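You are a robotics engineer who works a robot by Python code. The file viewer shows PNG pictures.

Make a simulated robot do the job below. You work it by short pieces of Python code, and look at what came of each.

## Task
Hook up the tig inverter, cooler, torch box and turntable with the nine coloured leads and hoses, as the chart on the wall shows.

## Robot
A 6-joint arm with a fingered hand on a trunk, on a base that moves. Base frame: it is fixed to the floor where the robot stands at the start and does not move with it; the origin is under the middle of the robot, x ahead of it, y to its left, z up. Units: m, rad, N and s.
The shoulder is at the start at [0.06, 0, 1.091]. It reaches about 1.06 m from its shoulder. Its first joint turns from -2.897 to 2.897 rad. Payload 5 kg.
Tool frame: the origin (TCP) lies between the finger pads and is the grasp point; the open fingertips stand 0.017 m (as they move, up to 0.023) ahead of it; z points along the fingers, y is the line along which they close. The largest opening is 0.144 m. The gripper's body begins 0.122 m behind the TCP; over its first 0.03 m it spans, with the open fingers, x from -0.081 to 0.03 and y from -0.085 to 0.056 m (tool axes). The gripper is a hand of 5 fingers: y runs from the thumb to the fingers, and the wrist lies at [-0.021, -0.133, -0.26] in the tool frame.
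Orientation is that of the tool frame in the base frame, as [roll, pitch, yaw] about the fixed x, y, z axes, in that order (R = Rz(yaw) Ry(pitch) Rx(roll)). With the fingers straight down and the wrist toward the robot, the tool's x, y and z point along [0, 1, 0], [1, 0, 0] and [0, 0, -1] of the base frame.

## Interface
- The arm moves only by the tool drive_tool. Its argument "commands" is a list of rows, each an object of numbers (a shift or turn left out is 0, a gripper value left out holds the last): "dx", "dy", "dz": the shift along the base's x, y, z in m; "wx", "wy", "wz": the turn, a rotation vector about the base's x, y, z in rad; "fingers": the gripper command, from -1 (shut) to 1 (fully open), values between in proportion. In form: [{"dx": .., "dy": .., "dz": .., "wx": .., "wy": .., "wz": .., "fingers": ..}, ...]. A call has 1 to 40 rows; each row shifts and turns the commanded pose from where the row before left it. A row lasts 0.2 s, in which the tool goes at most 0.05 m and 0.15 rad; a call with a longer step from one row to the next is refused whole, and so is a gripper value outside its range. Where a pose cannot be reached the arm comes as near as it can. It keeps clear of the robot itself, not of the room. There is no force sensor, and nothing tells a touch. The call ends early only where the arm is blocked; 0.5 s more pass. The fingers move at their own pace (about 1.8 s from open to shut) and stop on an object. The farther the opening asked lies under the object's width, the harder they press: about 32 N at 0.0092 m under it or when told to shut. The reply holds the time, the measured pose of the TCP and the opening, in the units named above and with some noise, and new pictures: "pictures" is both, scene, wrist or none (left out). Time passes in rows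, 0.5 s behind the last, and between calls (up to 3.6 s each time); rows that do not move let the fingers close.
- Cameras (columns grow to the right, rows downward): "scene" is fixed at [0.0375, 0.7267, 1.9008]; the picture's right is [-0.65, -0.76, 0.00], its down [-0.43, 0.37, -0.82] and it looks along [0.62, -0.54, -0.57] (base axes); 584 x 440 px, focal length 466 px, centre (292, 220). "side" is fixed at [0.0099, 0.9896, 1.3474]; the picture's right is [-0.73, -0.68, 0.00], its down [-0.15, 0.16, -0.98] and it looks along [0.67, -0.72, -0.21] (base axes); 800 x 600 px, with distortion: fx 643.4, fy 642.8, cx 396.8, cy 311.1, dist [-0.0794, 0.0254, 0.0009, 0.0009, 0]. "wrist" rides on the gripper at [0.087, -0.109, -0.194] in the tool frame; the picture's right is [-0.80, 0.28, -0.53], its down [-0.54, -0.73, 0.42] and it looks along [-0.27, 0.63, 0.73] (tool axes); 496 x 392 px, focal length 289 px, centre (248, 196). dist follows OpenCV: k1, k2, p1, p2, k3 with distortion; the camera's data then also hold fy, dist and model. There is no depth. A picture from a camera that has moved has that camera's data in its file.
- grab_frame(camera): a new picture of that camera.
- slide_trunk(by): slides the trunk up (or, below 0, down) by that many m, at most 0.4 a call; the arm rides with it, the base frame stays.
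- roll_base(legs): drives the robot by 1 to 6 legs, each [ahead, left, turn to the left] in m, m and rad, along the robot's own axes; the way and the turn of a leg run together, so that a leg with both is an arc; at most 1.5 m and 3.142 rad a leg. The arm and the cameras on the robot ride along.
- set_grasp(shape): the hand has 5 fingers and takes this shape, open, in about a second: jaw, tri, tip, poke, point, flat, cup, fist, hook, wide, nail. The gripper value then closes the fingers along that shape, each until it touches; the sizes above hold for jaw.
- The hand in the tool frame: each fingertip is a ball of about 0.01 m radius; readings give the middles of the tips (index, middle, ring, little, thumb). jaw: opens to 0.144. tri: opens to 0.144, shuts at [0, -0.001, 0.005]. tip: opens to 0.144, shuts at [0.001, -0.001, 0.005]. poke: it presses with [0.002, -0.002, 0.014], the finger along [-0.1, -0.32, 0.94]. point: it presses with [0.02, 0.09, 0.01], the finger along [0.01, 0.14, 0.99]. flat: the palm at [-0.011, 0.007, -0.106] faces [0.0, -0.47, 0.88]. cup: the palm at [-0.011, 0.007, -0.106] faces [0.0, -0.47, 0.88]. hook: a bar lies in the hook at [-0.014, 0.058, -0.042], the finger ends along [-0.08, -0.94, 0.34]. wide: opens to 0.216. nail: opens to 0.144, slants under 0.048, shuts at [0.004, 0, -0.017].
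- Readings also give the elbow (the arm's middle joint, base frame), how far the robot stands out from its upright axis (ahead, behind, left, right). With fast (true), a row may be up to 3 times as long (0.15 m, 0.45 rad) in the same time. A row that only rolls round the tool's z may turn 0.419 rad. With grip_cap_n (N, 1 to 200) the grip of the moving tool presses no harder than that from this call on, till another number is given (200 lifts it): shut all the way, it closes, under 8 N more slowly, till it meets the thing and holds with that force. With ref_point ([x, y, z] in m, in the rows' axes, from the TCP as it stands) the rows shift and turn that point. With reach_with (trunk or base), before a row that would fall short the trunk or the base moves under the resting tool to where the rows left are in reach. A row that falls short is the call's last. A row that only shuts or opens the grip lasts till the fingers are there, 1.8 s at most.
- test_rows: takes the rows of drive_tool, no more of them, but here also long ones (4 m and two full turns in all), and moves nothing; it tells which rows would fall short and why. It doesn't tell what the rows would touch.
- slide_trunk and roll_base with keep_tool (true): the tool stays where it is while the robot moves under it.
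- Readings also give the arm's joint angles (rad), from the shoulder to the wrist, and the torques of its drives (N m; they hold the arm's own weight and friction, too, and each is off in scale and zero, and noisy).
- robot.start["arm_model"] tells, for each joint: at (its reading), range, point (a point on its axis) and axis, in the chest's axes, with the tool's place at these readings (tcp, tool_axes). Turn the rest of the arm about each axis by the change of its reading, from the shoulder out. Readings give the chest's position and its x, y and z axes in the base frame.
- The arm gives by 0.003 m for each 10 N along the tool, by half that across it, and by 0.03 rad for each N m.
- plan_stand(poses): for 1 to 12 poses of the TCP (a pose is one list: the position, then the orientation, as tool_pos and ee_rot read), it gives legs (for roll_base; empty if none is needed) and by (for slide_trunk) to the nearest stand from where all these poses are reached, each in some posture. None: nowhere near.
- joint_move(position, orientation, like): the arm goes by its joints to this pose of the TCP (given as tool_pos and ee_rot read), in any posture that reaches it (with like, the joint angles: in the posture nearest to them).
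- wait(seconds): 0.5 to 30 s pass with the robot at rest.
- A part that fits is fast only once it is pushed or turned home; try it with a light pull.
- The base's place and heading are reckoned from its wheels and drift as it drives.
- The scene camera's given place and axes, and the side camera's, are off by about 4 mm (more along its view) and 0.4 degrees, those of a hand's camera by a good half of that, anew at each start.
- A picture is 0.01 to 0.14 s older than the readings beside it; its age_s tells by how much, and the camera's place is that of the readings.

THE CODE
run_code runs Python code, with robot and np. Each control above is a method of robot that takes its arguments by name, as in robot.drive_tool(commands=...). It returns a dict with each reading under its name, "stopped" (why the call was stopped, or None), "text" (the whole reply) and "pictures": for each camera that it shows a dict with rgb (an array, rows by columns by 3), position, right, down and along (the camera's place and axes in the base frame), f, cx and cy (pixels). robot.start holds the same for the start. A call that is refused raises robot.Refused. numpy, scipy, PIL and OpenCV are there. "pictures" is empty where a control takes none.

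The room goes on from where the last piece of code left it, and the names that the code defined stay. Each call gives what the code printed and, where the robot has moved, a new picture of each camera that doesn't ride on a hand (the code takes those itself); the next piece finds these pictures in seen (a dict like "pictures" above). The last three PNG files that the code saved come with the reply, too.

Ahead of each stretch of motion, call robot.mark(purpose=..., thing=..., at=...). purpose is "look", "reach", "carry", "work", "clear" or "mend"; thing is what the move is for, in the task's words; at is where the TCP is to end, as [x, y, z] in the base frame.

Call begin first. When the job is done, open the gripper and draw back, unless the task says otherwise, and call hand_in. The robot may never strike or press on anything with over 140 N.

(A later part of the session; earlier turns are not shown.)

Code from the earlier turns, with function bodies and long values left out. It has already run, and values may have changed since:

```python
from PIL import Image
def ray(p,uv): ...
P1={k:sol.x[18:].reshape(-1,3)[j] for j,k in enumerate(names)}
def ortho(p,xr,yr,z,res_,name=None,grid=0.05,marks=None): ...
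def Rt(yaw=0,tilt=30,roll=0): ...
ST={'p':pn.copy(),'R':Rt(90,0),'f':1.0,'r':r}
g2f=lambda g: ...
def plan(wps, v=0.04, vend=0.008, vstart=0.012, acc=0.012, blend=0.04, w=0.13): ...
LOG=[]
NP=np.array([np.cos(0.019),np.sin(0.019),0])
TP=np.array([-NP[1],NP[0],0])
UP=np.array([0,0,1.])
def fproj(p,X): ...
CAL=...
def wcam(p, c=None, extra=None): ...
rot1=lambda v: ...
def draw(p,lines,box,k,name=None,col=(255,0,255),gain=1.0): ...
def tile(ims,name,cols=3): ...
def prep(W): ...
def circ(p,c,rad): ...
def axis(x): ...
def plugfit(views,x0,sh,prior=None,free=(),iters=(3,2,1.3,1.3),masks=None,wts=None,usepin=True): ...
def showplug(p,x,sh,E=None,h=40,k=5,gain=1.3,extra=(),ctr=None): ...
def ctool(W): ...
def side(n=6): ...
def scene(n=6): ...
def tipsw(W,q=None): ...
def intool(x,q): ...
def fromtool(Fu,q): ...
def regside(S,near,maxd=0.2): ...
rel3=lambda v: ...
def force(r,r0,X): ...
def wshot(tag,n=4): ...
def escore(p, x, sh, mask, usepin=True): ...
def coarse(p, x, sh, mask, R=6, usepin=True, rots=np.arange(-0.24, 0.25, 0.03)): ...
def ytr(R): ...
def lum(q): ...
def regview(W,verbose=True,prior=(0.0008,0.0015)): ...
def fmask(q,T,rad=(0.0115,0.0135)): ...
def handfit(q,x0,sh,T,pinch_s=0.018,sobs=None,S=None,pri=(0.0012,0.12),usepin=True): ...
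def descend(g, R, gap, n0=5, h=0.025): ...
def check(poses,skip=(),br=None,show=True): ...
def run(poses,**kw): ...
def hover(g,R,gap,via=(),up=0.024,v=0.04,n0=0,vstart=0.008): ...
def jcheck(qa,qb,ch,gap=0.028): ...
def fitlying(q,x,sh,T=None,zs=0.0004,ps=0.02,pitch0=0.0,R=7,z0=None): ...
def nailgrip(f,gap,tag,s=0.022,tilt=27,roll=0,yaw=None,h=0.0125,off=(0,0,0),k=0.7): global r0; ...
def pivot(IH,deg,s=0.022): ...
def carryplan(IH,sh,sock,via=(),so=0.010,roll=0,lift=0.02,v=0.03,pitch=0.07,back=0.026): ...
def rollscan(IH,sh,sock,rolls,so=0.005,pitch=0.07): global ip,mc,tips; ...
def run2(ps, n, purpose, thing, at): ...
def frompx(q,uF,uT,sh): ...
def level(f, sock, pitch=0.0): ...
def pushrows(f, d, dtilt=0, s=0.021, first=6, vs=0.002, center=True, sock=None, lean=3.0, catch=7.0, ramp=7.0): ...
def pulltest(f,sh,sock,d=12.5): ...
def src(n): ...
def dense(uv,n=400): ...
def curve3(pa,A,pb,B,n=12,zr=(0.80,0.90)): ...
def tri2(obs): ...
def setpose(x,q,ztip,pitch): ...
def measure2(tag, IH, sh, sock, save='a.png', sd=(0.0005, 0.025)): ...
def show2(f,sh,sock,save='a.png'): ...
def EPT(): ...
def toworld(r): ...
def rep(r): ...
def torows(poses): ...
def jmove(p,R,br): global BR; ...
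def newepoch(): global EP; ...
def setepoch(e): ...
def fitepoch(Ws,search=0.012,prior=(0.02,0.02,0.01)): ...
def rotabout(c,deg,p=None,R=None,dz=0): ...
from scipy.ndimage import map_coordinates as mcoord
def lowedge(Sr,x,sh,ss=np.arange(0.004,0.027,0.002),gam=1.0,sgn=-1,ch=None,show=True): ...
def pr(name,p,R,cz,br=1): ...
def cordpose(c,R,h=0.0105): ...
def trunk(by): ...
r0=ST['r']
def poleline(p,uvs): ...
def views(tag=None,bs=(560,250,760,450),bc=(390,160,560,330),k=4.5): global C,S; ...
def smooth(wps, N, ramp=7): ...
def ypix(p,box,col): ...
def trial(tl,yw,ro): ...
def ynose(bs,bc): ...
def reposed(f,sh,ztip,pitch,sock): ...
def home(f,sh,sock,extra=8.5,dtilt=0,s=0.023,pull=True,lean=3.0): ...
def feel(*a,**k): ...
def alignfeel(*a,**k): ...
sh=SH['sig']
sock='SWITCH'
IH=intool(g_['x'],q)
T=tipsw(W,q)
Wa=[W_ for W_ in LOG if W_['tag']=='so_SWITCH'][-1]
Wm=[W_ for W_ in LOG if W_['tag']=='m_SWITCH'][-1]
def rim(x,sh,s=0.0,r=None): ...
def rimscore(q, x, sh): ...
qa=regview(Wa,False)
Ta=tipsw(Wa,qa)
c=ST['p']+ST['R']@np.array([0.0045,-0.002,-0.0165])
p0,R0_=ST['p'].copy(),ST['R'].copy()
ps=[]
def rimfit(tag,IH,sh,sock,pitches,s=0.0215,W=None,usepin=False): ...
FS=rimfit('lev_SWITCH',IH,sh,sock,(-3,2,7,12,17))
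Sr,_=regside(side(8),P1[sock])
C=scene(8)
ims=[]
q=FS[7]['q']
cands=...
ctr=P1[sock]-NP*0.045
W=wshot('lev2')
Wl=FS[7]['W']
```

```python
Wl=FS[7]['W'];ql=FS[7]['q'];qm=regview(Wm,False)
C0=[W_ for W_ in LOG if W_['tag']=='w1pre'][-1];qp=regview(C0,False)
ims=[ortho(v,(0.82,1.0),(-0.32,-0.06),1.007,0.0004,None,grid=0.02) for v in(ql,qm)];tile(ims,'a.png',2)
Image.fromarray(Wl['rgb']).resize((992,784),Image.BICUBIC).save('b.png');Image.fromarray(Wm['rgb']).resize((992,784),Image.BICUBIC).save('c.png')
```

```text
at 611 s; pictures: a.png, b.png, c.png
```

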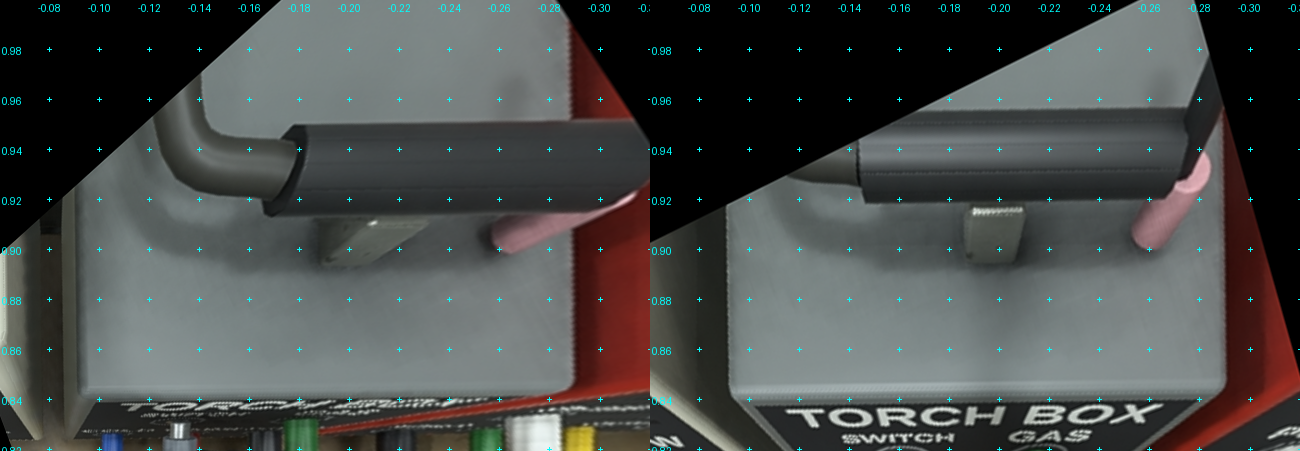

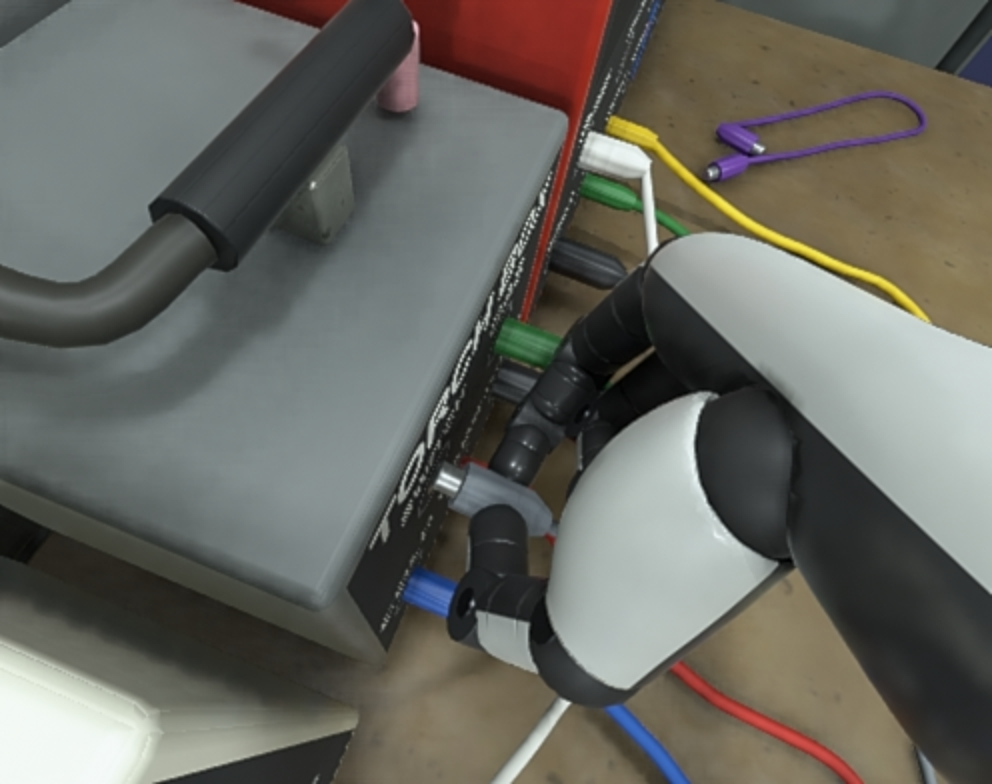

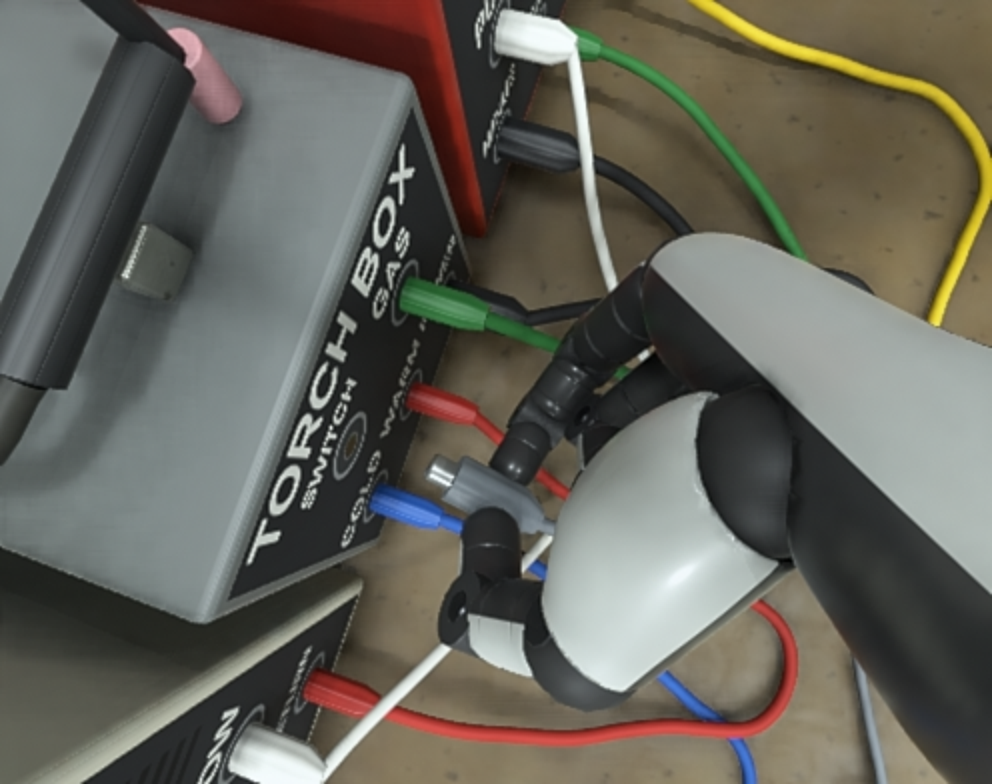

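```python
xh=setpose(FS[17]['x'],FS[17]['q'],P1[sock][2]+0.013,np.radians(21));IH=intool(xh,FS[17]['q']);print(IH)
PC=IH[0]-IH[1]*0.019;print(PC)
RT=Rt(3,29,3);at=lambda c,R:np.array(c)-R@PC
p0=ST['p'].copy()
ps=plan([(p0-NP*0.011,None,None,0.008),(at([0.803,-0.168,1.0],RT),RT),(at([0.815,-0.173,1.038],RT),RT),(at([0.848,-0.175,1.032],RT),RT,None,0.012),(at([0.858,-0.175,1.025],RT),RT,None,0.005)],v=0.022,vstart=0.005,vend=0.003,acc=0.007,blend=0.015)
check(ps+[(at([0.859,-0.175,1.0155],RT),RT,-1)],skip=('tbox',));check(ps)
tp=np.array([p_+R_@(IH[0]+IH[1]*sh['lp']) for p_,R_,_ in ps]);print(tp.round(3))
robot.mark(purpose='mend',thing='grey lead plug (pivoted in the pinch), levelled on the torch box top',at=[round(float(v),3) for v in at([0.859,-0.175,1.0155],RT)])
r=run(ps);r0=r
W=wshot('top_gr2');prep(W);q=wcam(W);T=tipsw(W,q);x=fromtool(IH,q);Sr,_=regside(side(6),P1[sock]);print(T,x,np.degrees(x[3:]),rel3(ctool(q)[0]-ST['p']))
tile([showplug(q,x,sh,None,h=64,k=4.5),showplug(Sr,x,sh,None,h=24,k=12)],'a.png',2)
```

```text
(array([ 0.0232, -0.0048, -0.0154]), array([ 0.994 , -0.0843,  0.07  ]))
[ 0.0043 -0.0032 -0.0167]
rows 14 clear (0.0173, 'torch', 0, 13) J4 -1.25..-1.06 J5 1.38..1.59 J6 1.96..2.15 elbow 0.92..1.22 maxstep 0.06
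rows 13 clear (0.0037, 'tbox', 8, 12) J4 -1.25..-1.06 J5 1.38..1.59 J6 1.96..2.15 elbow 0.92..1.22 maxstep 0.06
[[ 0.833 -0.153  0.947]
 [ 0.829 -0.154  0.952]
 [ 0.829 -0.157  0.967]
 [ 0.829 -0.161  0.988]
 [ 0.829 -0.164  1.009]
 [ 0.834 -0.167  1.03 ]
 [ 0.841 -0.169  1.044]
 [ 0.849 -0.17   1.048]
 [ 0.86  -0.171  1.047]
 [ 0.871 -0.172  1.045]
 [ 0.876 -0.172  1.042]
 [ 0.88  -0.172  1.04 ]
 [ 0.884 -0.172  1.037]]
t 614.0 pos [0.8628, -0.1776, 1.0074] err mm [ 0.3 -0.5 -0.7] rot err [-0.    -0.003  0.006] gap 0.0088 stopped None
[[ 0.8592 -0.1912  1.0232]
 [ 0.8556 -0.1615  1.0267]] [ 0.8743 -0.1729  1.0321  0.1271  0.4414] [ 7.282  25.2903] [-0.6 -0.1 -1. ]
at 614 s; pictures: scene, side, a.png
```

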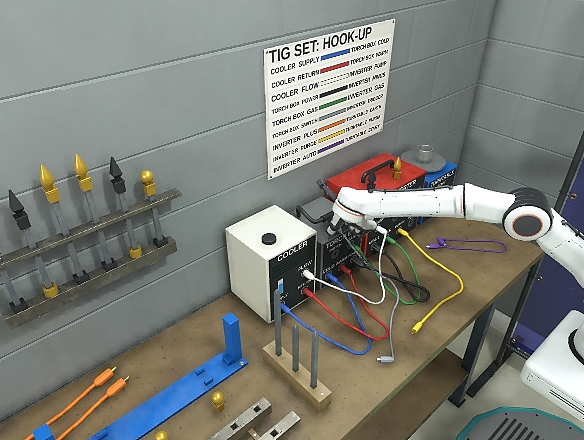

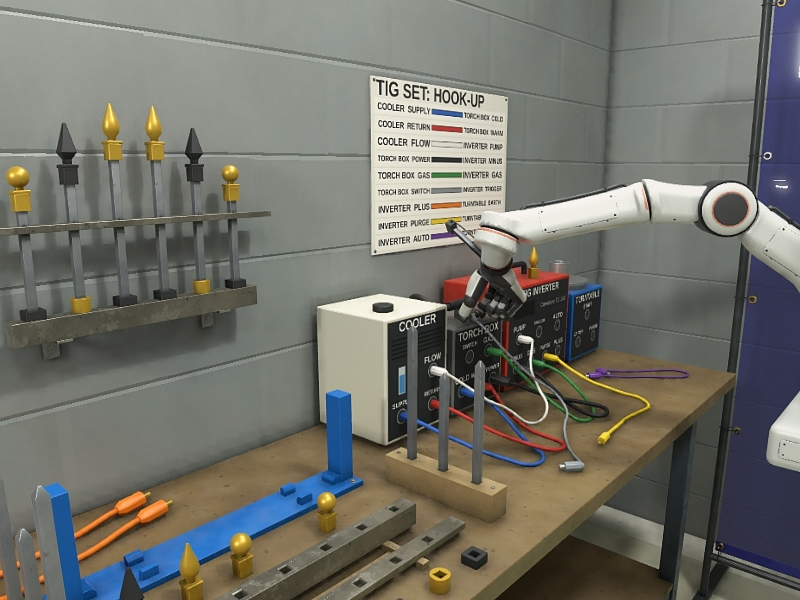

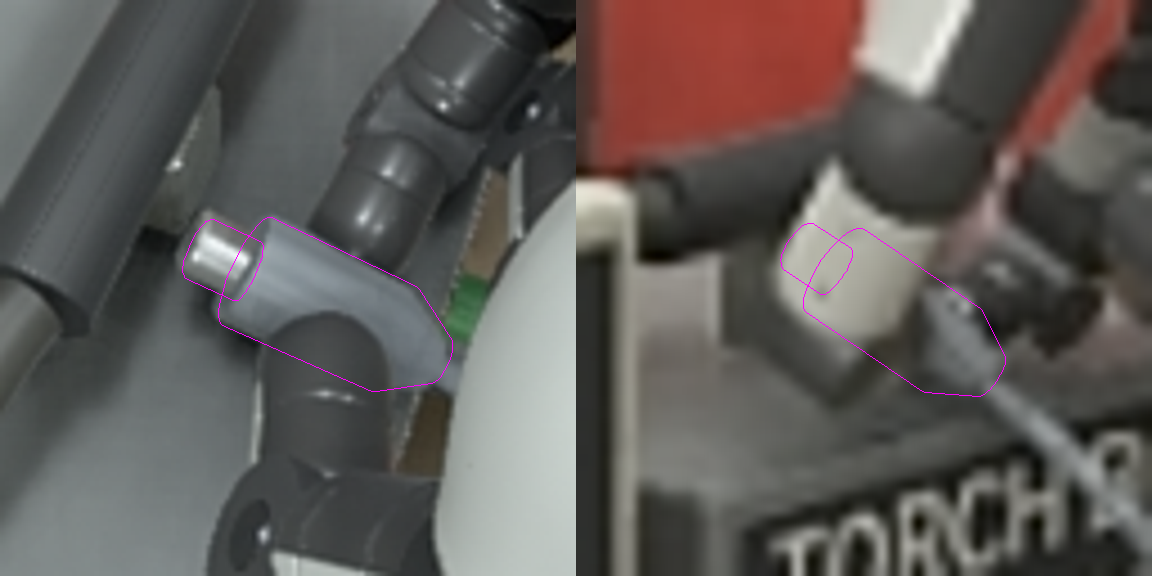

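```python
RT2=Rt(3,31,0)
ps=[(at([0.8585,-0.175,1.0225],Rt(3,30,1.5)),Rt(3,30,1.5),-1.0)]+[(at([x_,-0.175,z_],RT2),RT2,-1.0) for x_,z_ in((0.859,1.020),(0.8595,1.018),(0.86,1.0168),(0.86,1.016))]
check(ps,skip=('tbox',));r=run(ps,grip_cap_n=6)
W=wshot('top_gr2b');prep(W);q=wcam(W);T=tipsw(W,q);print(T,rel3(ctool(q)[0]-ST['p']),force(r,r0,ST['p'])[0])
IHp=pivot(IH,-22,0.019);FS=rimfit('',IHp,sh,sock,(0,5,10,15,20,25),s=0.019,W=W,usepin=True)
Sr,_=regside(side(6),P1[sock]);tile([showplug(Sr,FS[a]['x'],sh,None,h=20,k=12,extra=[np.array([FS[a]['x'][:3]-axis(FS[a]['x'])*0.03,FS[a]['x'][:3]-axis(FS[a]['x'])*0.075])]) for a in(0,10,20)],'b.png',3)
```

```text
rows 5 clear (0.0163, 'torch', 0, 3) J4 -1.31..-1.28 J5 1.58..1.59 J6 1.99..2.02 elbow 0.94..0.95 maxstep 0.03
t 615.3 pos [0.8649, -0.1786, 1.0035] err mm [-0.2 -0.7  4. ] rot err [-0.006 -0.002 -0.001] gap 0.0103 stopped None
frames differ [31. 38. 32. 32.  0.]
[[ 0.8609 -0.1905  1.0205]
 [ 0.8577 -0.1622  1.0229]] [-0.6 -0.2  4. ] [ 0.5 -0.3  7.7]
0 tip [ 45.9 -18.6  85.9] [3.6 0. ] 25.7 rim [ 1.82 -1.47]
5 tip [ 47.4 -23.9  88.5] [-3.1  5. ] 60.4 rim [ 3.56 -1.21]
10 tip [ 47.5 -22.3  91.2] [-0.2 10. ] 60.4 rim [ 2.51 -0.62]
15 tip [ 46.  -21.   93.4] [ 2.6 14.9] 58.8 rim [ 1.46 -1.53]
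20 tip [ 44.8 -19.4  95.9] [ 5.7 19.9] 52.1 rim [ 0.41 -2.  ]
25 tip [ 44.4 -18.   98.2] [ 9.1 24.9] 50.5 rim [-0.59 -1.67]
fingers [[0.0052, 0.0122, -0.0167], [0.005, -0.0162, -0.0199]] arm err [-0.6 -0.2  4. ] force [ 0.5 -0.5  8.1]
at 619 s; pictures: scene, side, a.png, b.png
```

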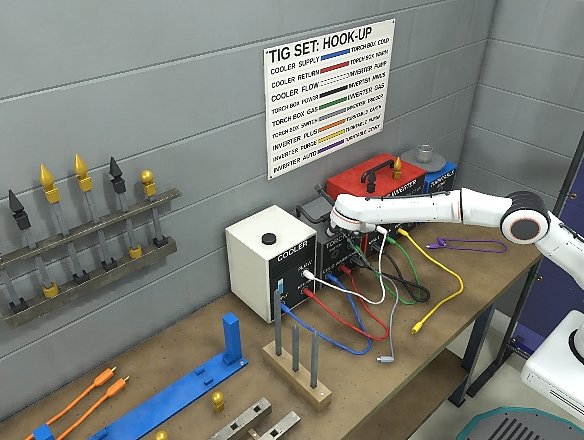

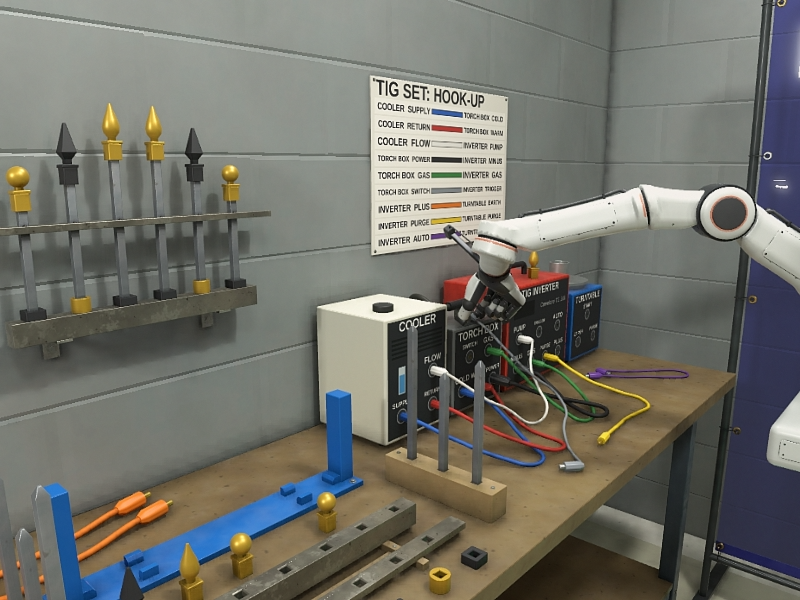

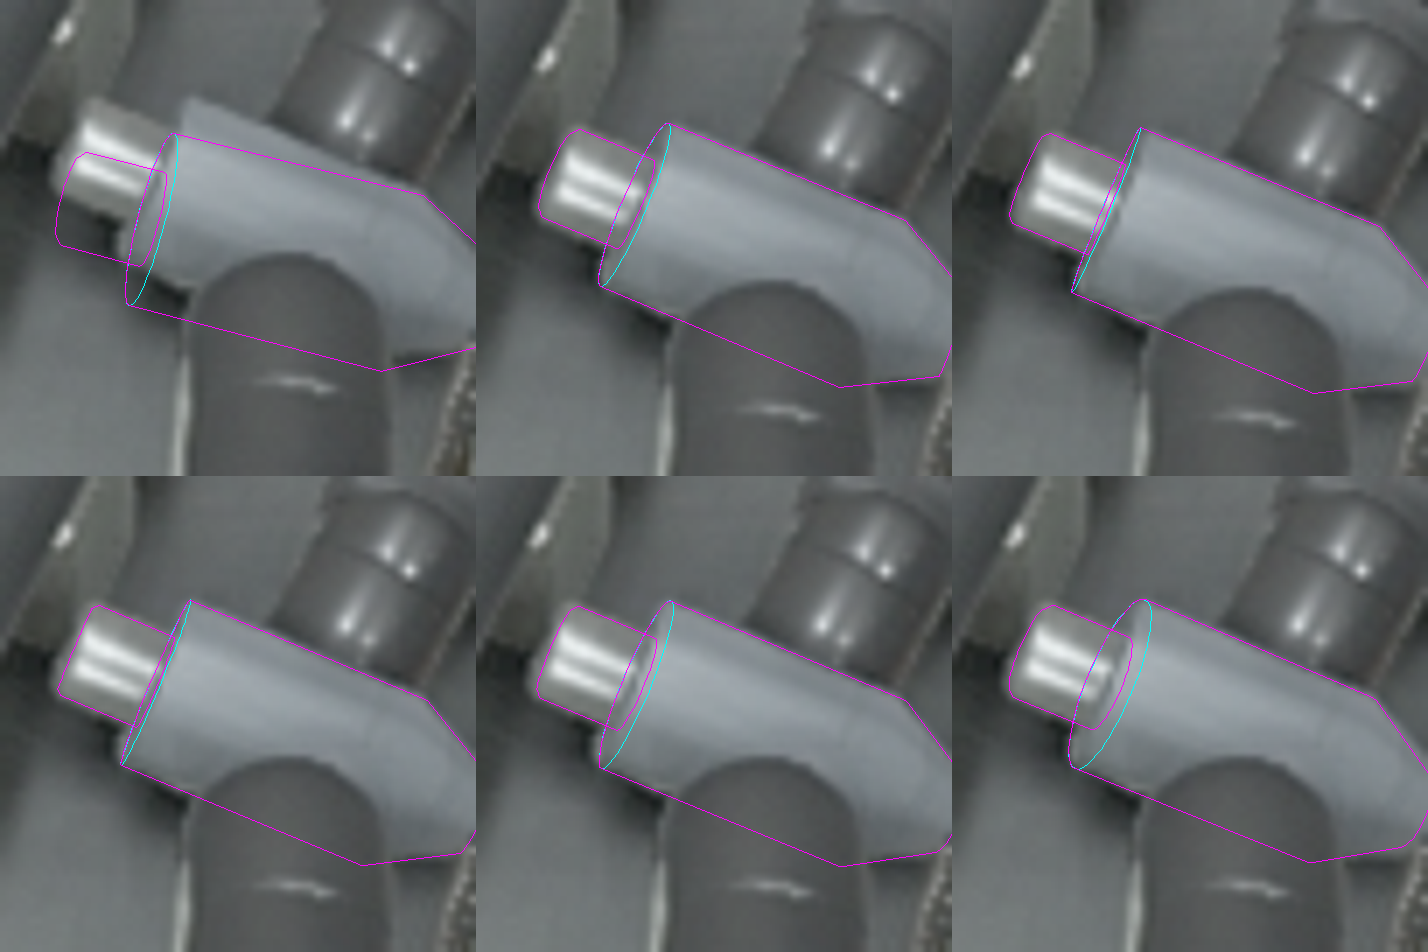

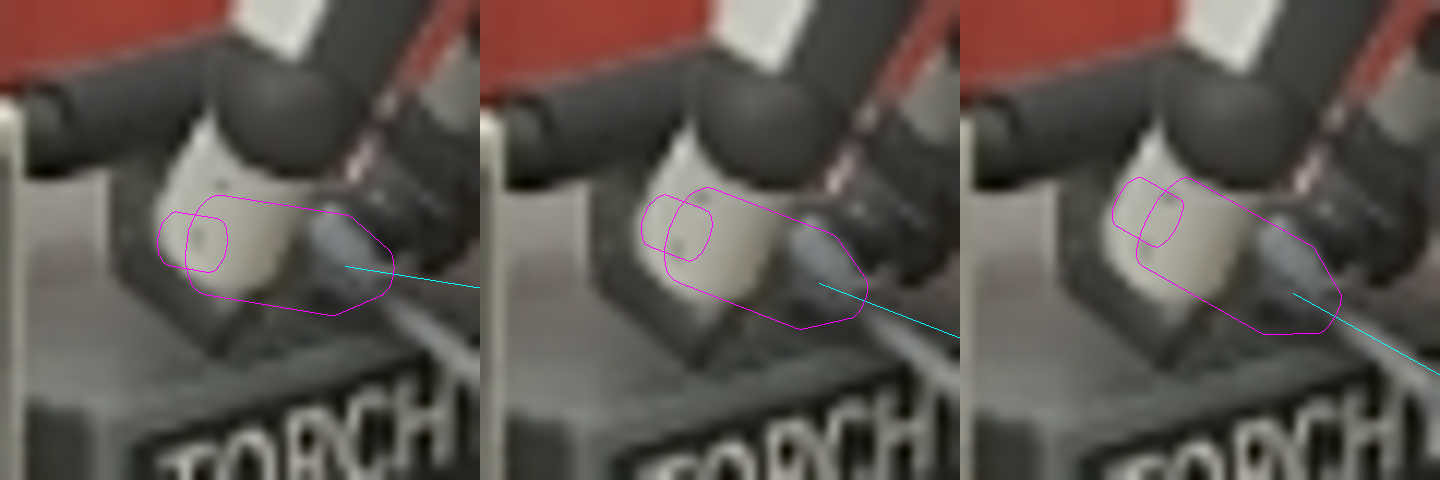

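```python
p1=ST['p']+[0,0,0.001]
ps=[(p1,ST['R'].copy(),g2f(0.018)),(p1,ST['R'].copy(),g2f(0.018)),(ST['p'].copy(),ST['R'].copy(),g2f(0.018))]
r=run(ps)
W=wshot('top_gr2c');prep(W);q=wcam(W);T=tipsw(W,q);print(T,rel3(ctool(q)[0]-ST['p']),force(r,r0,ST['p'])[0])
IHp=FS[10]['IH'];FS=rimfit('',IHp,sh,sock,(0,5,10,15,20,25),s=0.019,W=W,usepin=True)
Sr,_=regside(side(4),P1[sock]);tile([showplug(Sr,FS[a]['x'],sh,None,h=20,k=12,extra=[np.array([FS[a]['x'][:3]-axis(FS[a]['x'])*0.03,FS[a]['x'][:3]-axis(FS[a]['x'])*0.075])]) for a in(0,10,20)],'b.png',3)
```

```text
t 620.3 pos [0.8641, -0.1762, 1.0031] err mm [-1.   1.7  3.6] rot err [-0.002 -0.001  0.001] gap 0.0156 stopped None
frames differ [136.  86.  36.  34.   0.]
[[ 0.861  -0.1943  1.0229]
 [ 0.858  -0.1587  1.0238]] [0.4 0.3 5. ] [0.  0.8 7.3]
0 tip [ 45.4 -19.5  87.3] [ 6.6 -0. ] 13.7 rim [ 3.21 -3.25]
5 tip [ 45.2 -18.2  89.9] [11.9  5. ] 15.3 rim [-0.07 -0.05]
10 tip [ 44.4 -17.2  92.4] [14.2 10. ] 14.5 rim [ 2.45 -1.84]
15 tip [ 43.4 -16.1  94.8] [16.9 15. ] 15.3 rim [0.21 0.4 ]
20 tip [ 44.7 -16.8  96.9] [ 8.9 20. ] 12.9 rim [ 4.08 -4.31]
25 tip [ 45.2 -22.1  99.3] [-0.6 25. ] 13.1 rim [ 1.28 -2.53]
fingers [[0.0049, 0.0165, -0.0185], [0.0045, -0.0192, -0.0199]] arm err [0.4 0.3 5. ] force [0.2 0.6 7.7]
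at 621 s; pictures: scene, side, a.png, b.png
```

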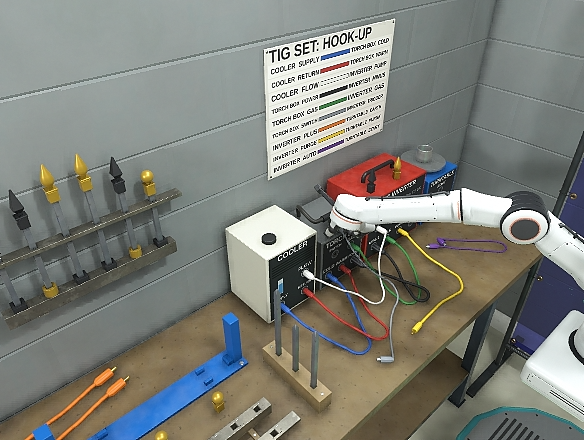

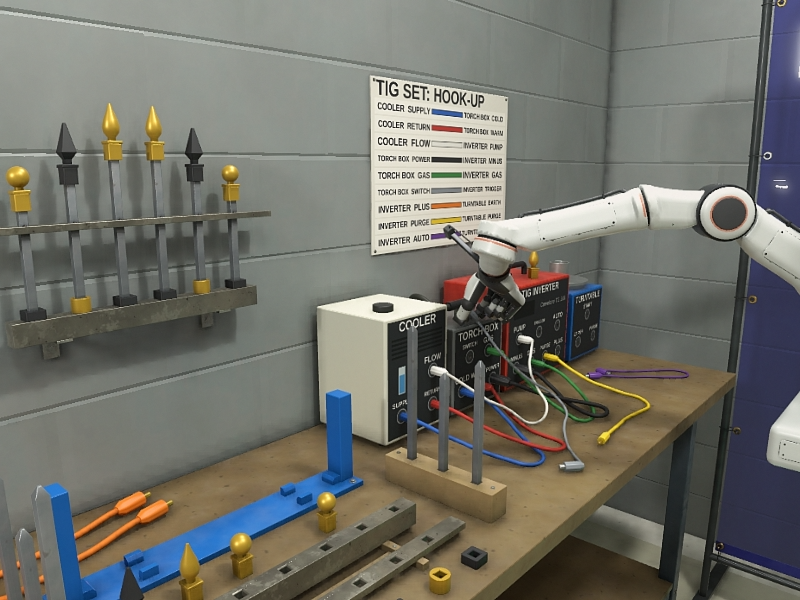

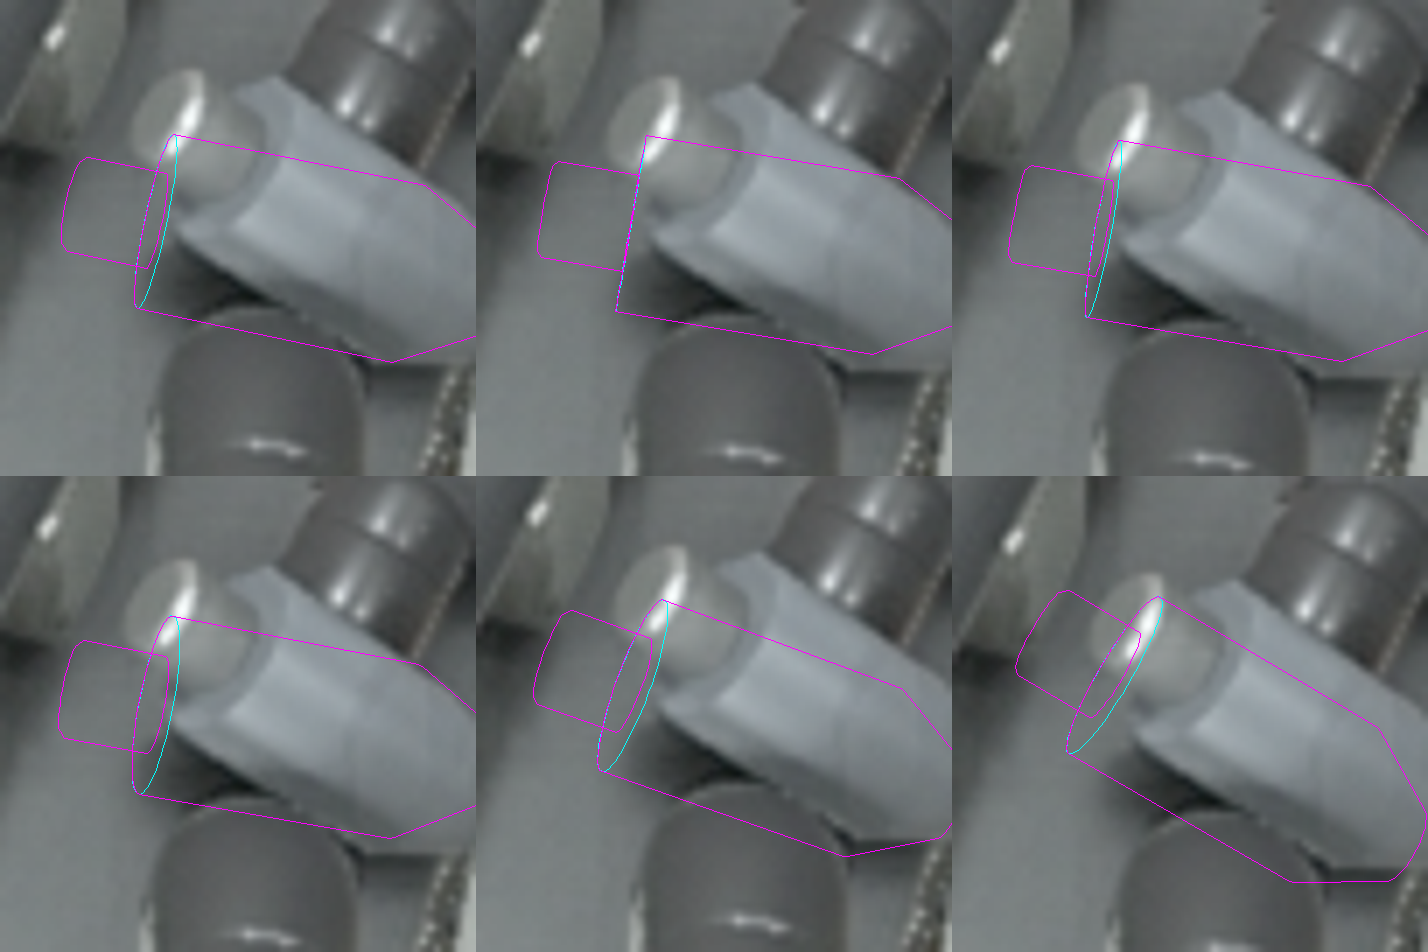

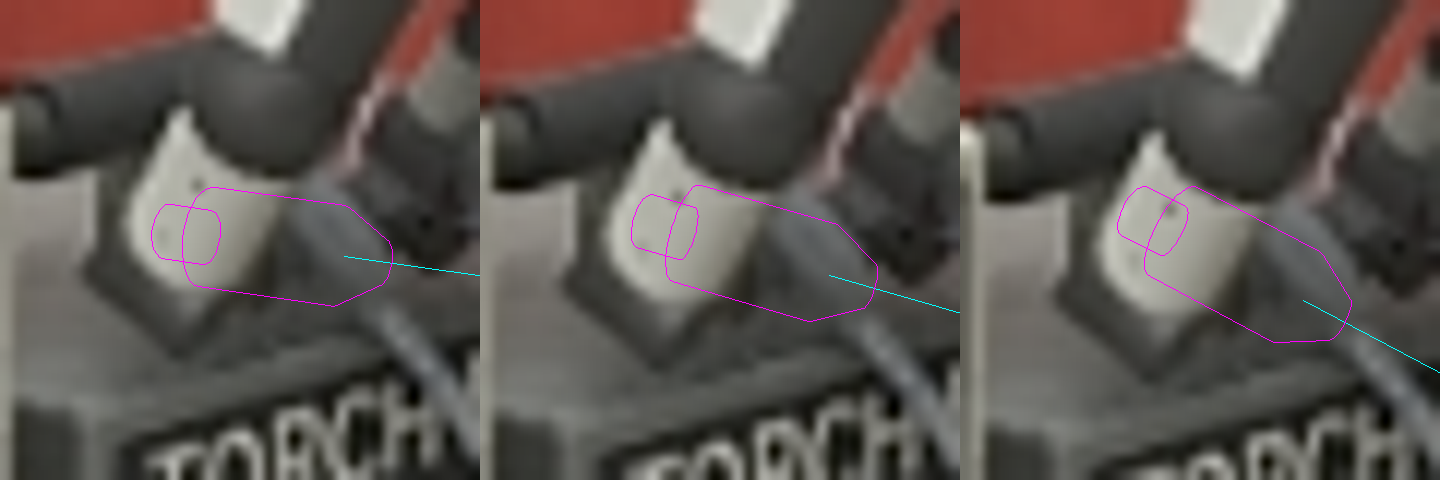

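```python
W=wshot('top_gr2d',2);prep(W);q=wcam(W);T=tipsw(W,q);m=fmask(q,T)
def manual(q,uvF,uvTip,wpx,sh):
    # face centre, pin tip centre and body width in pixels
    o,v=ray(q,uvF);d=2*sh['rb']*q['f']/wpx;X=o+v/(v@q['along'])*d;return X
draw(q,[circ(q,t,0.01) for t in T],(205,205,295,295),10,'a.png',gain=1.6,col=(0,255,255))
out=[]
c=T.mean(0)
for a in(35,45,55):
  for dz in(0,0.005):
    x=np.r_[0,0,0,np.radians(3),np.radians(a)];x[:3]=c+[0,0,dz]+axis(x)*0.019
    z,b=coarse(q,x,sh,m,R=10)
    g2=plugfit([q],z,sh,prior=lambda z:[(z[2]-x[2])/0.004,(z[4]-x[4])/0.15],masks=[m],iters=(2.5,2,1.5,1,1));sc=escore(q,g2['x'],sh,m,True);xx=g2['x'];u=axis(xx)
    ds=[(t-xx[:3])-u*((t-xx[:3])@u) for t in T];print(a,dz,xx[:3].round(4),np.degrees(xx[3:]).round(1),round(sc,1),'s',[round(float(-(t-xx[:3])@u*1e3),1) for t in T],'offsets',(np.array(ds)*1e3).round(1).tolist());out.append((sc,g2))
out.sort(key=lambda a:-a[0]);gb=out[0][1]
Sr,_=regside(side(2),P1[sock]);xx=gb['x']
tile([showplug(q,xx,sh,None,h=40,k=7,gain=1.6,extra=[rim(xx,sh)]),showplug(Sr,xx,sh,None,h=20,k=14,extra=[np.array([xx[:3]-axis(xx)*0.03,xx[:3]-axis(xx)*0.075])])],'b.png',2)
```

```text
35 0 [ 0.8696 -0.1771  1.0374] [ 7.5 39.7] 31.0 s [17.6, 15.7] offsets [[4.7, -15.4, -3.2], [0.3, 20.0, -3.5]]
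35 0.005 [ 0.8693 -0.1763  1.0387] [ 8.5 40.8] 32.2 s [18.6, 16.2] offsets [[5.5, -15.9, -3.6], [0.8, 19.4, -4.2]]
45 0 [ 0.8693 -0.1763  1.0387] [ 8.6 40.9] 32.2 s [18.6, 16.2] offsets [[5.5, -15.9, -3.5], [0.8, 19.4, -4.2]]
45 0.005 [ 0.8689 -0.1754  1.0401] [ 7.  39.8] 33.4 s [18.9, 17.2] offsets [[6.3, -17.1, -5.1], [2.2, 18.3, -5.2]]
55 0 [ 0.8693 -0.1765  1.0385] [ 6.8 40.5] 30.2 s [18.0, 16.4] offsets [[5.2, -16.1, -3.8], [1.1, 19.3, -3.9]]
55 0.005 [ 0.8687 -0.175   1.0408] [ 7.4 40.4] 33.2 s [19.4, 17.5] offsets [[6.8, -17.4, -5.2], [2.4, 18.0, -5.6]]
at 621 s; pictures: a.png, b.png
```

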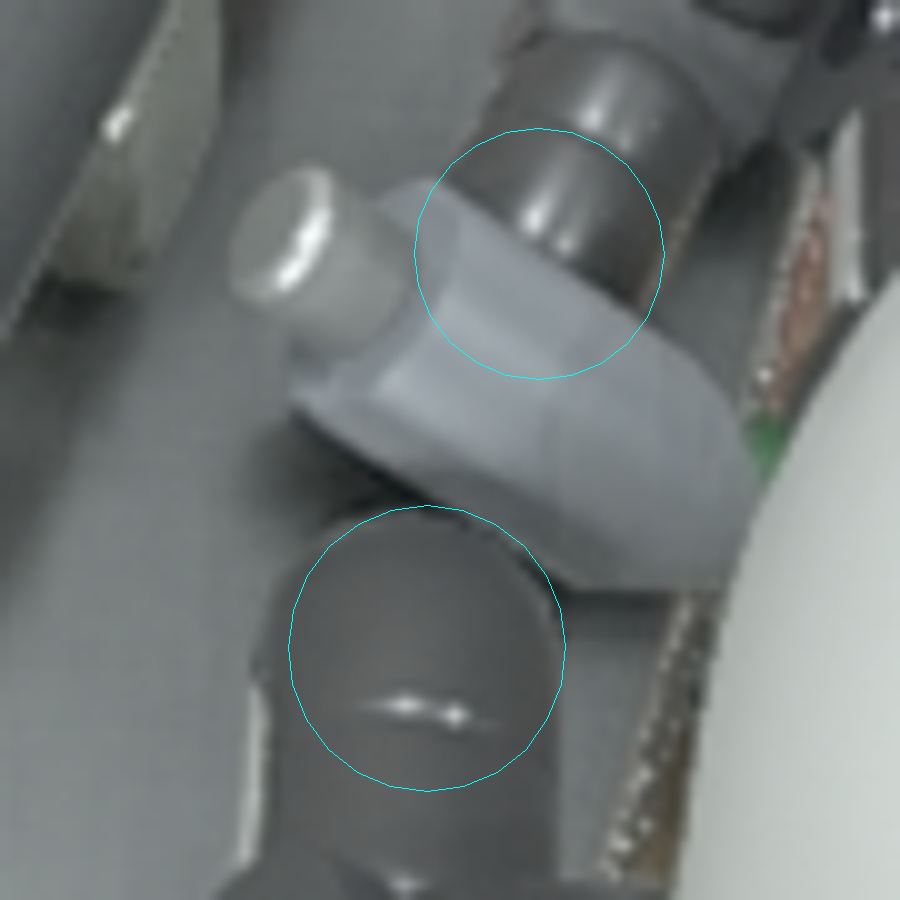

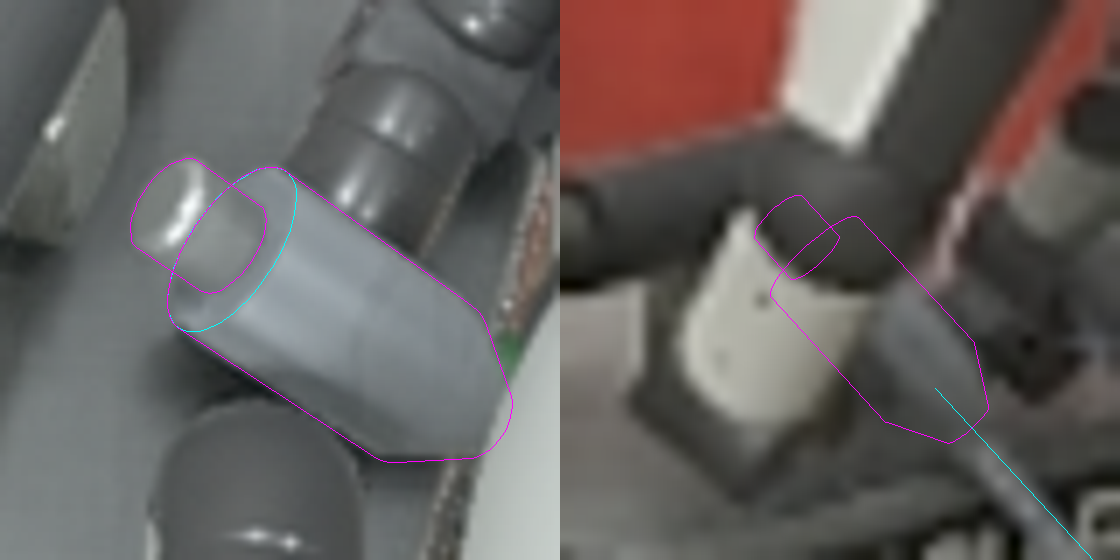

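```python
p1=ST['p']+[0,0,0.004];R1=ST['R'].copy()
ps=[(p1,R1,ST['f']),(p1,R1,-1.0),(p1+[0.003,0,0.0003],R1,-1.0),(p1+[0.006,0,0.0005],R1,-1.0),(p1+[0.007,0,0.0005],R1,-1.0)]
r=run(ps,grip_cap_n=4)
def freefit(tag,pitches,yaw=5,s=0.019,dzs=(0,0.005),n=2):
    W=wshot(tag,n);prep(W);q=wcam(W);T=tipsw(W,q);m=fmask(q,T);out=[];c=T.mean(0)
    for a in pitches:
      for dz in dzs:
        x=np.r_[0,0,0,np.radians(yaw),np.radians(a)];x[:3]=c+[0,0,dz]+axis(x)*s
        z,b=coarse(q,x,sh,m,R=10)
        g2=plugfit([q],z,sh,prior=lambda z:[(z[2]-x[2])/0.004,(z[4]-x[4])/0.15],masks=[m],iters=(2.5,2,1.5,1,1));g2['score']=escore(q,g2['x'],sh,m,True);out.append(g2)
    out.sort(key=lambda a:-a['score'])
    for g2 in out[:3]:
        xx=g2['x'];u=axis(xx);ds=[(t-xx[:3])-u*((t-xx[:3])@u) for t in T];print(xx[:3].round(4),np.degrees(xx[3:]).round(1),round(g2['score'],1),'s',[round(float(-(t-xx[:3])@u*1e3),1) for t in T],'offsets',(np.array(ds)*1e3).round(1).tolist())
    gb=out[0];xx=gb['x'];Sr,_=regside(side(2),P1[sock]);gb.update(q=q,T=T,W=W,S=Sr,IH=intool(xx,q),err=ctool(q)[0]-ST['p']);print('tips',T,'arm err',rel3(gb['err']))
    tile([showplug(q,xx,sh,None,h=44,k=7,gain=1.6,extra=[rim(xx,sh)]),showplug(Sr,xx,sh,None,h=22,k=14,extra=[np.array([xx[:3]-axis(xx)*0.03,xx[:3]-axis(xx)*0.075])])],'a.png',2);return gb
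gb=freefit('top_e',(25,40))
```

```text
t 622.5 pos [0.8714, -0.1775, 1.0046] err mm [-0.7  0.4  0.6] rot err [-0.002  0.003 -0.001] gap 0.011 stopped None
[ 0.876  -0.1771  1.037 ] [ 6.9 33.5] 36.3 s [17.1, 17.0] offsets [[6.2, -14.1, -6.8], [1.5, 17.7, -5.5]]
[ 0.8758 -0.1768  1.0376] [ 7.5 34.8] 35.5 s [17.6, 17.1] offsets [[6.6, -14.2, -6.8], [1.6, 17.5, -5.6]]
[ 0.8763 -0.1779  1.0358] [ 6.1 33.2] 34.0 s [16.5, 16.6] offsets [[5.4, -13.5, -6.0], [1.0, 18.3, -4.5]]
tips [[ 0.8681 -0.1929  1.0207]
 [ 0.8635 -0.1611  1.0222]] arm err [-0.6 -0.   0.8]
at 622 s; pictures: scene, side, a.png
```

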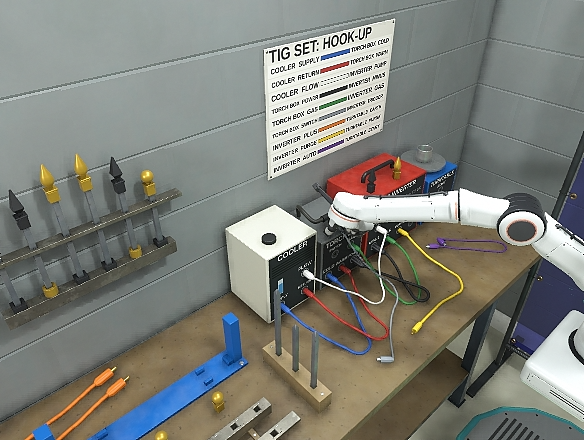

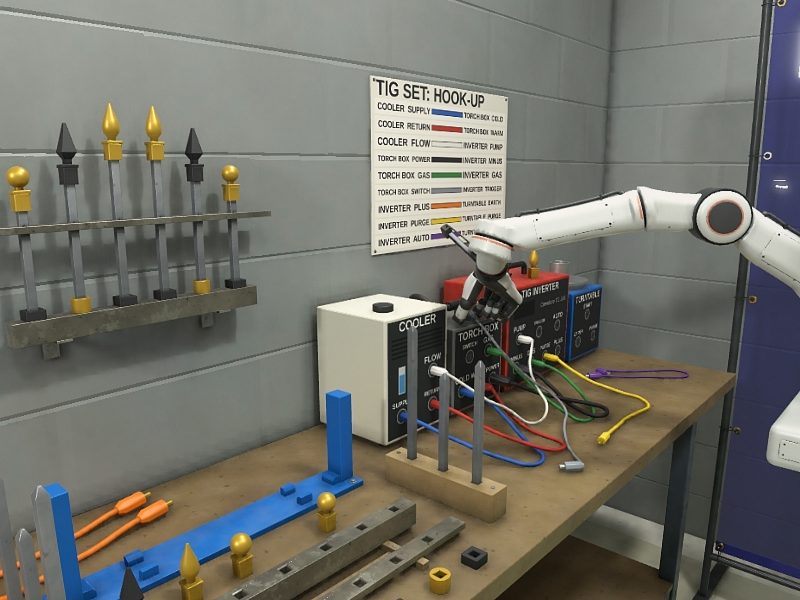

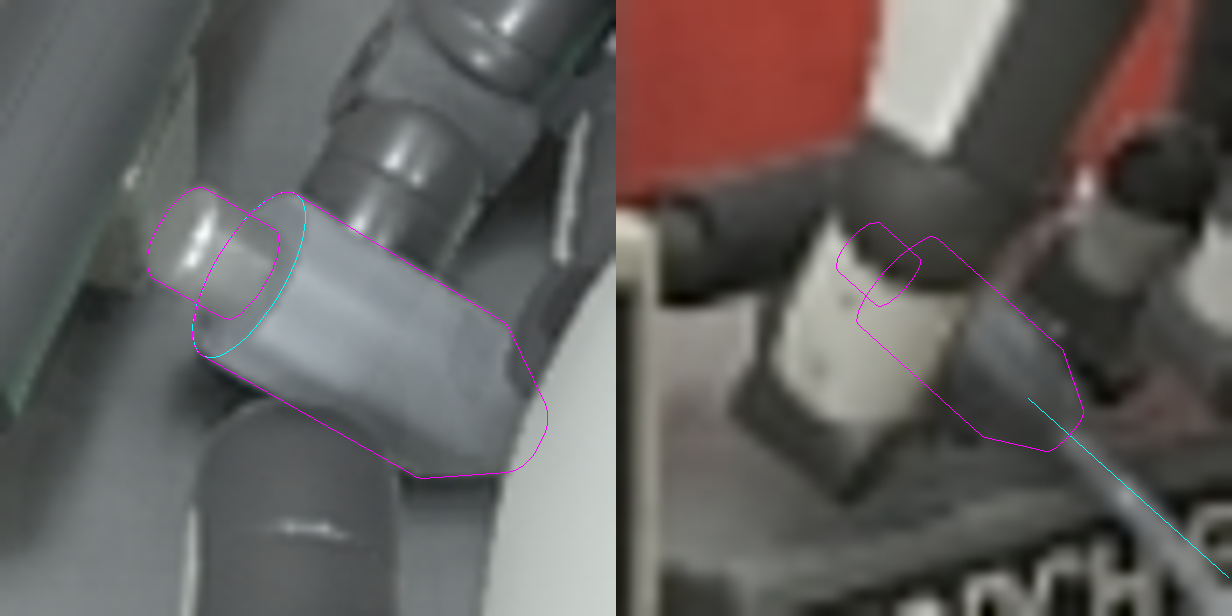

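```python
print(np.array(ST['r']['fingertips']))
p1=ST['p']+[0,0,0.001];R1=ST['R'].copy()
ps=[(p1,R1,g2f(0.02)),(p1,R1,g2f(0.026))]
r=run(ps);print(np.array(ST['r']['fingertips']))
gb=freefit('top_f',(0,15,30),dzs=(-0.002,0.003))
```

```text
[[ 0.0046  0.0148 -0.0159]
 [-0.013  -0.0052 -0.0769]
 [-0.0349 -0.0093 -0.0857]
 [-0.0509 -0.01   -0.0956]
 [ 0.0028 -0.0172 -0.0187]]
t 624.4 pos [0.8719, -0.1775, 1.0056] err mm [-0.2  0.4  0.6] rot err [-0.003  0.001 -0.001] gap 0.0302 stopped None
[[ 0.0035  0.0253 -0.0167]
 [-0.012  -0.0061 -0.0677]
 [-0.0364 -0.0105 -0.0799]
 [-0.0511 -0.0121 -0.0886]
 [ 0.0035 -0.0272 -0.0184]]
frames differ [100.  79.   0.]
[ 0.8777 -0.1828  1.0336] [-4.9 21.3] 36.4 s [12.1, 19.2] offsets [[1.0, -22.9, -7.7], [4.0, 28.9, -3.9]]
[ 0.8795 -0.1852  1.0303] [-8.8 15.1] 35.7 s [10.9, 21.7] offsets [[-1.6, -21.2, -5.9], [5.1, 29.6, -1.9]]
[ 0.8757 -0.181   1.035 ] [-1.5 24.3] 32.5 s [12.5, 16.5] offsets [[3.2, -24.0, -8.4], [3.2, 28.2, -5.5]]
tips [[ 0.8674 -0.2047  1.0215]
 [ 0.8639 -0.1523  1.0227]] arm err [-0.4 -1.3  0.3]
at 625 s; pictures: scene, side, a.png
```

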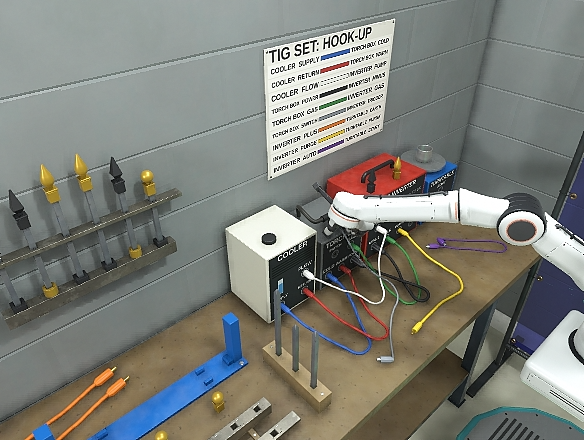

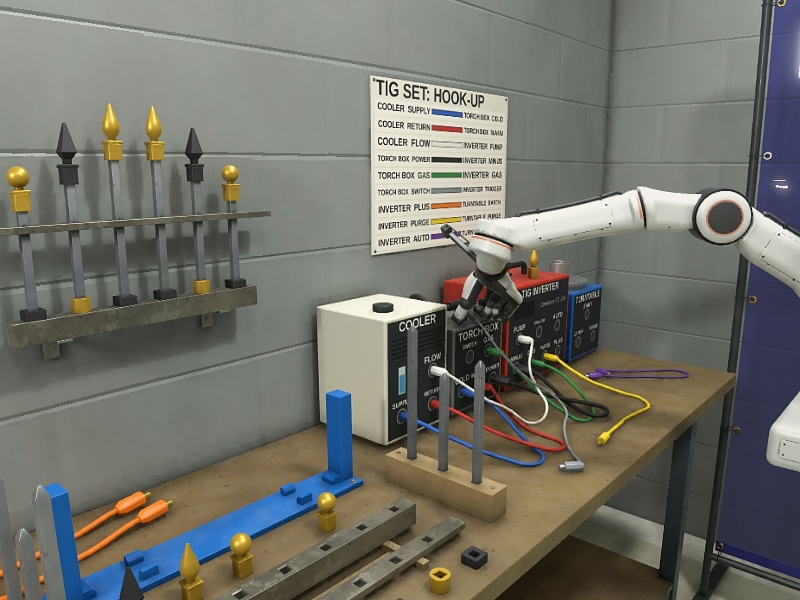

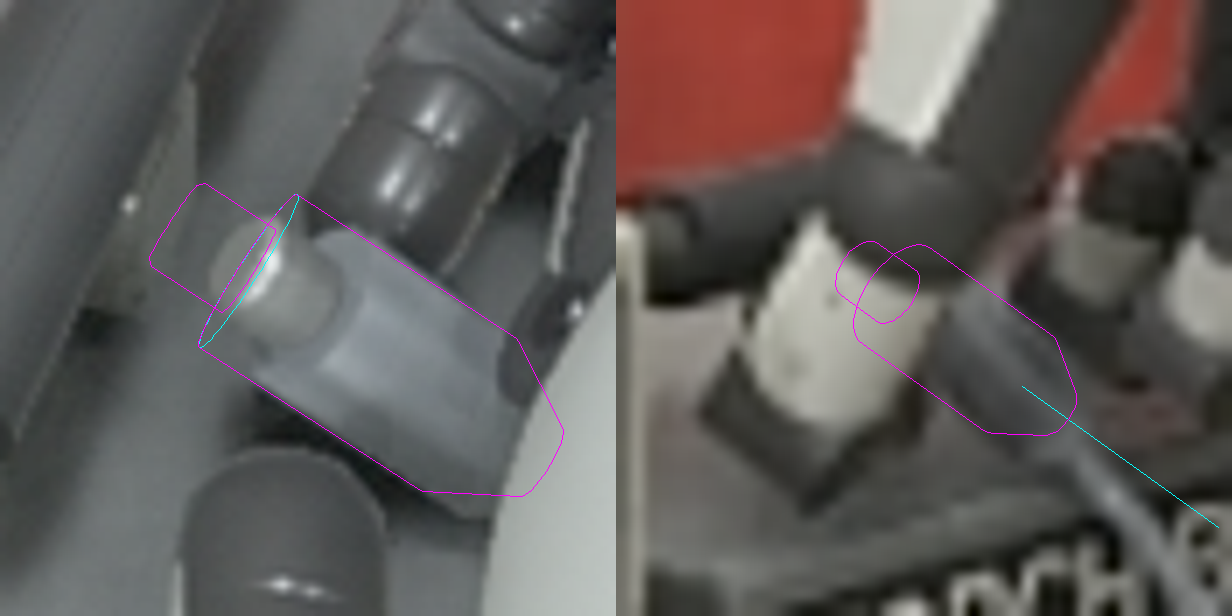

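```python
gb=freefit('top_g',(40,50),yaw=0,s=0.014,dzs=(0.005,0.01),n=4)
xx=gb['x'];print('tail end',xx[:3]-axis(xx)*0.038)
```

```text
[ 0.8697 -0.1788  1.0372] [ 7.3 39.9] 59.6 s [14.4, 11.2] offsets [[8.7, -24.5, -6.5], [2.6, 27.6, -7.3]]
[ 0.8698 -0.1789  1.0371] [ 7.4 40.1] 59.6 s [14.4, 11.1] offsets [[8.6, -24.4, -6.3], [2.5, 27.7, -7.2]]
[ 0.8693 -0.1774  1.0396] [11.2 43.4] 57.5 s [17.7, 11.9] offsets [[10.7, -24.9, -6.0], [3.1, 26.7, -8.7]]
tips [[ 0.8674 -0.2047  1.0215]
 [ 0.8639 -0.1523  1.0227]] arm err [-0.4 -1.3  0.3]
tail end [ 0.8408 -0.1825  1.0129]
at 625 s; pictures: a.png
```

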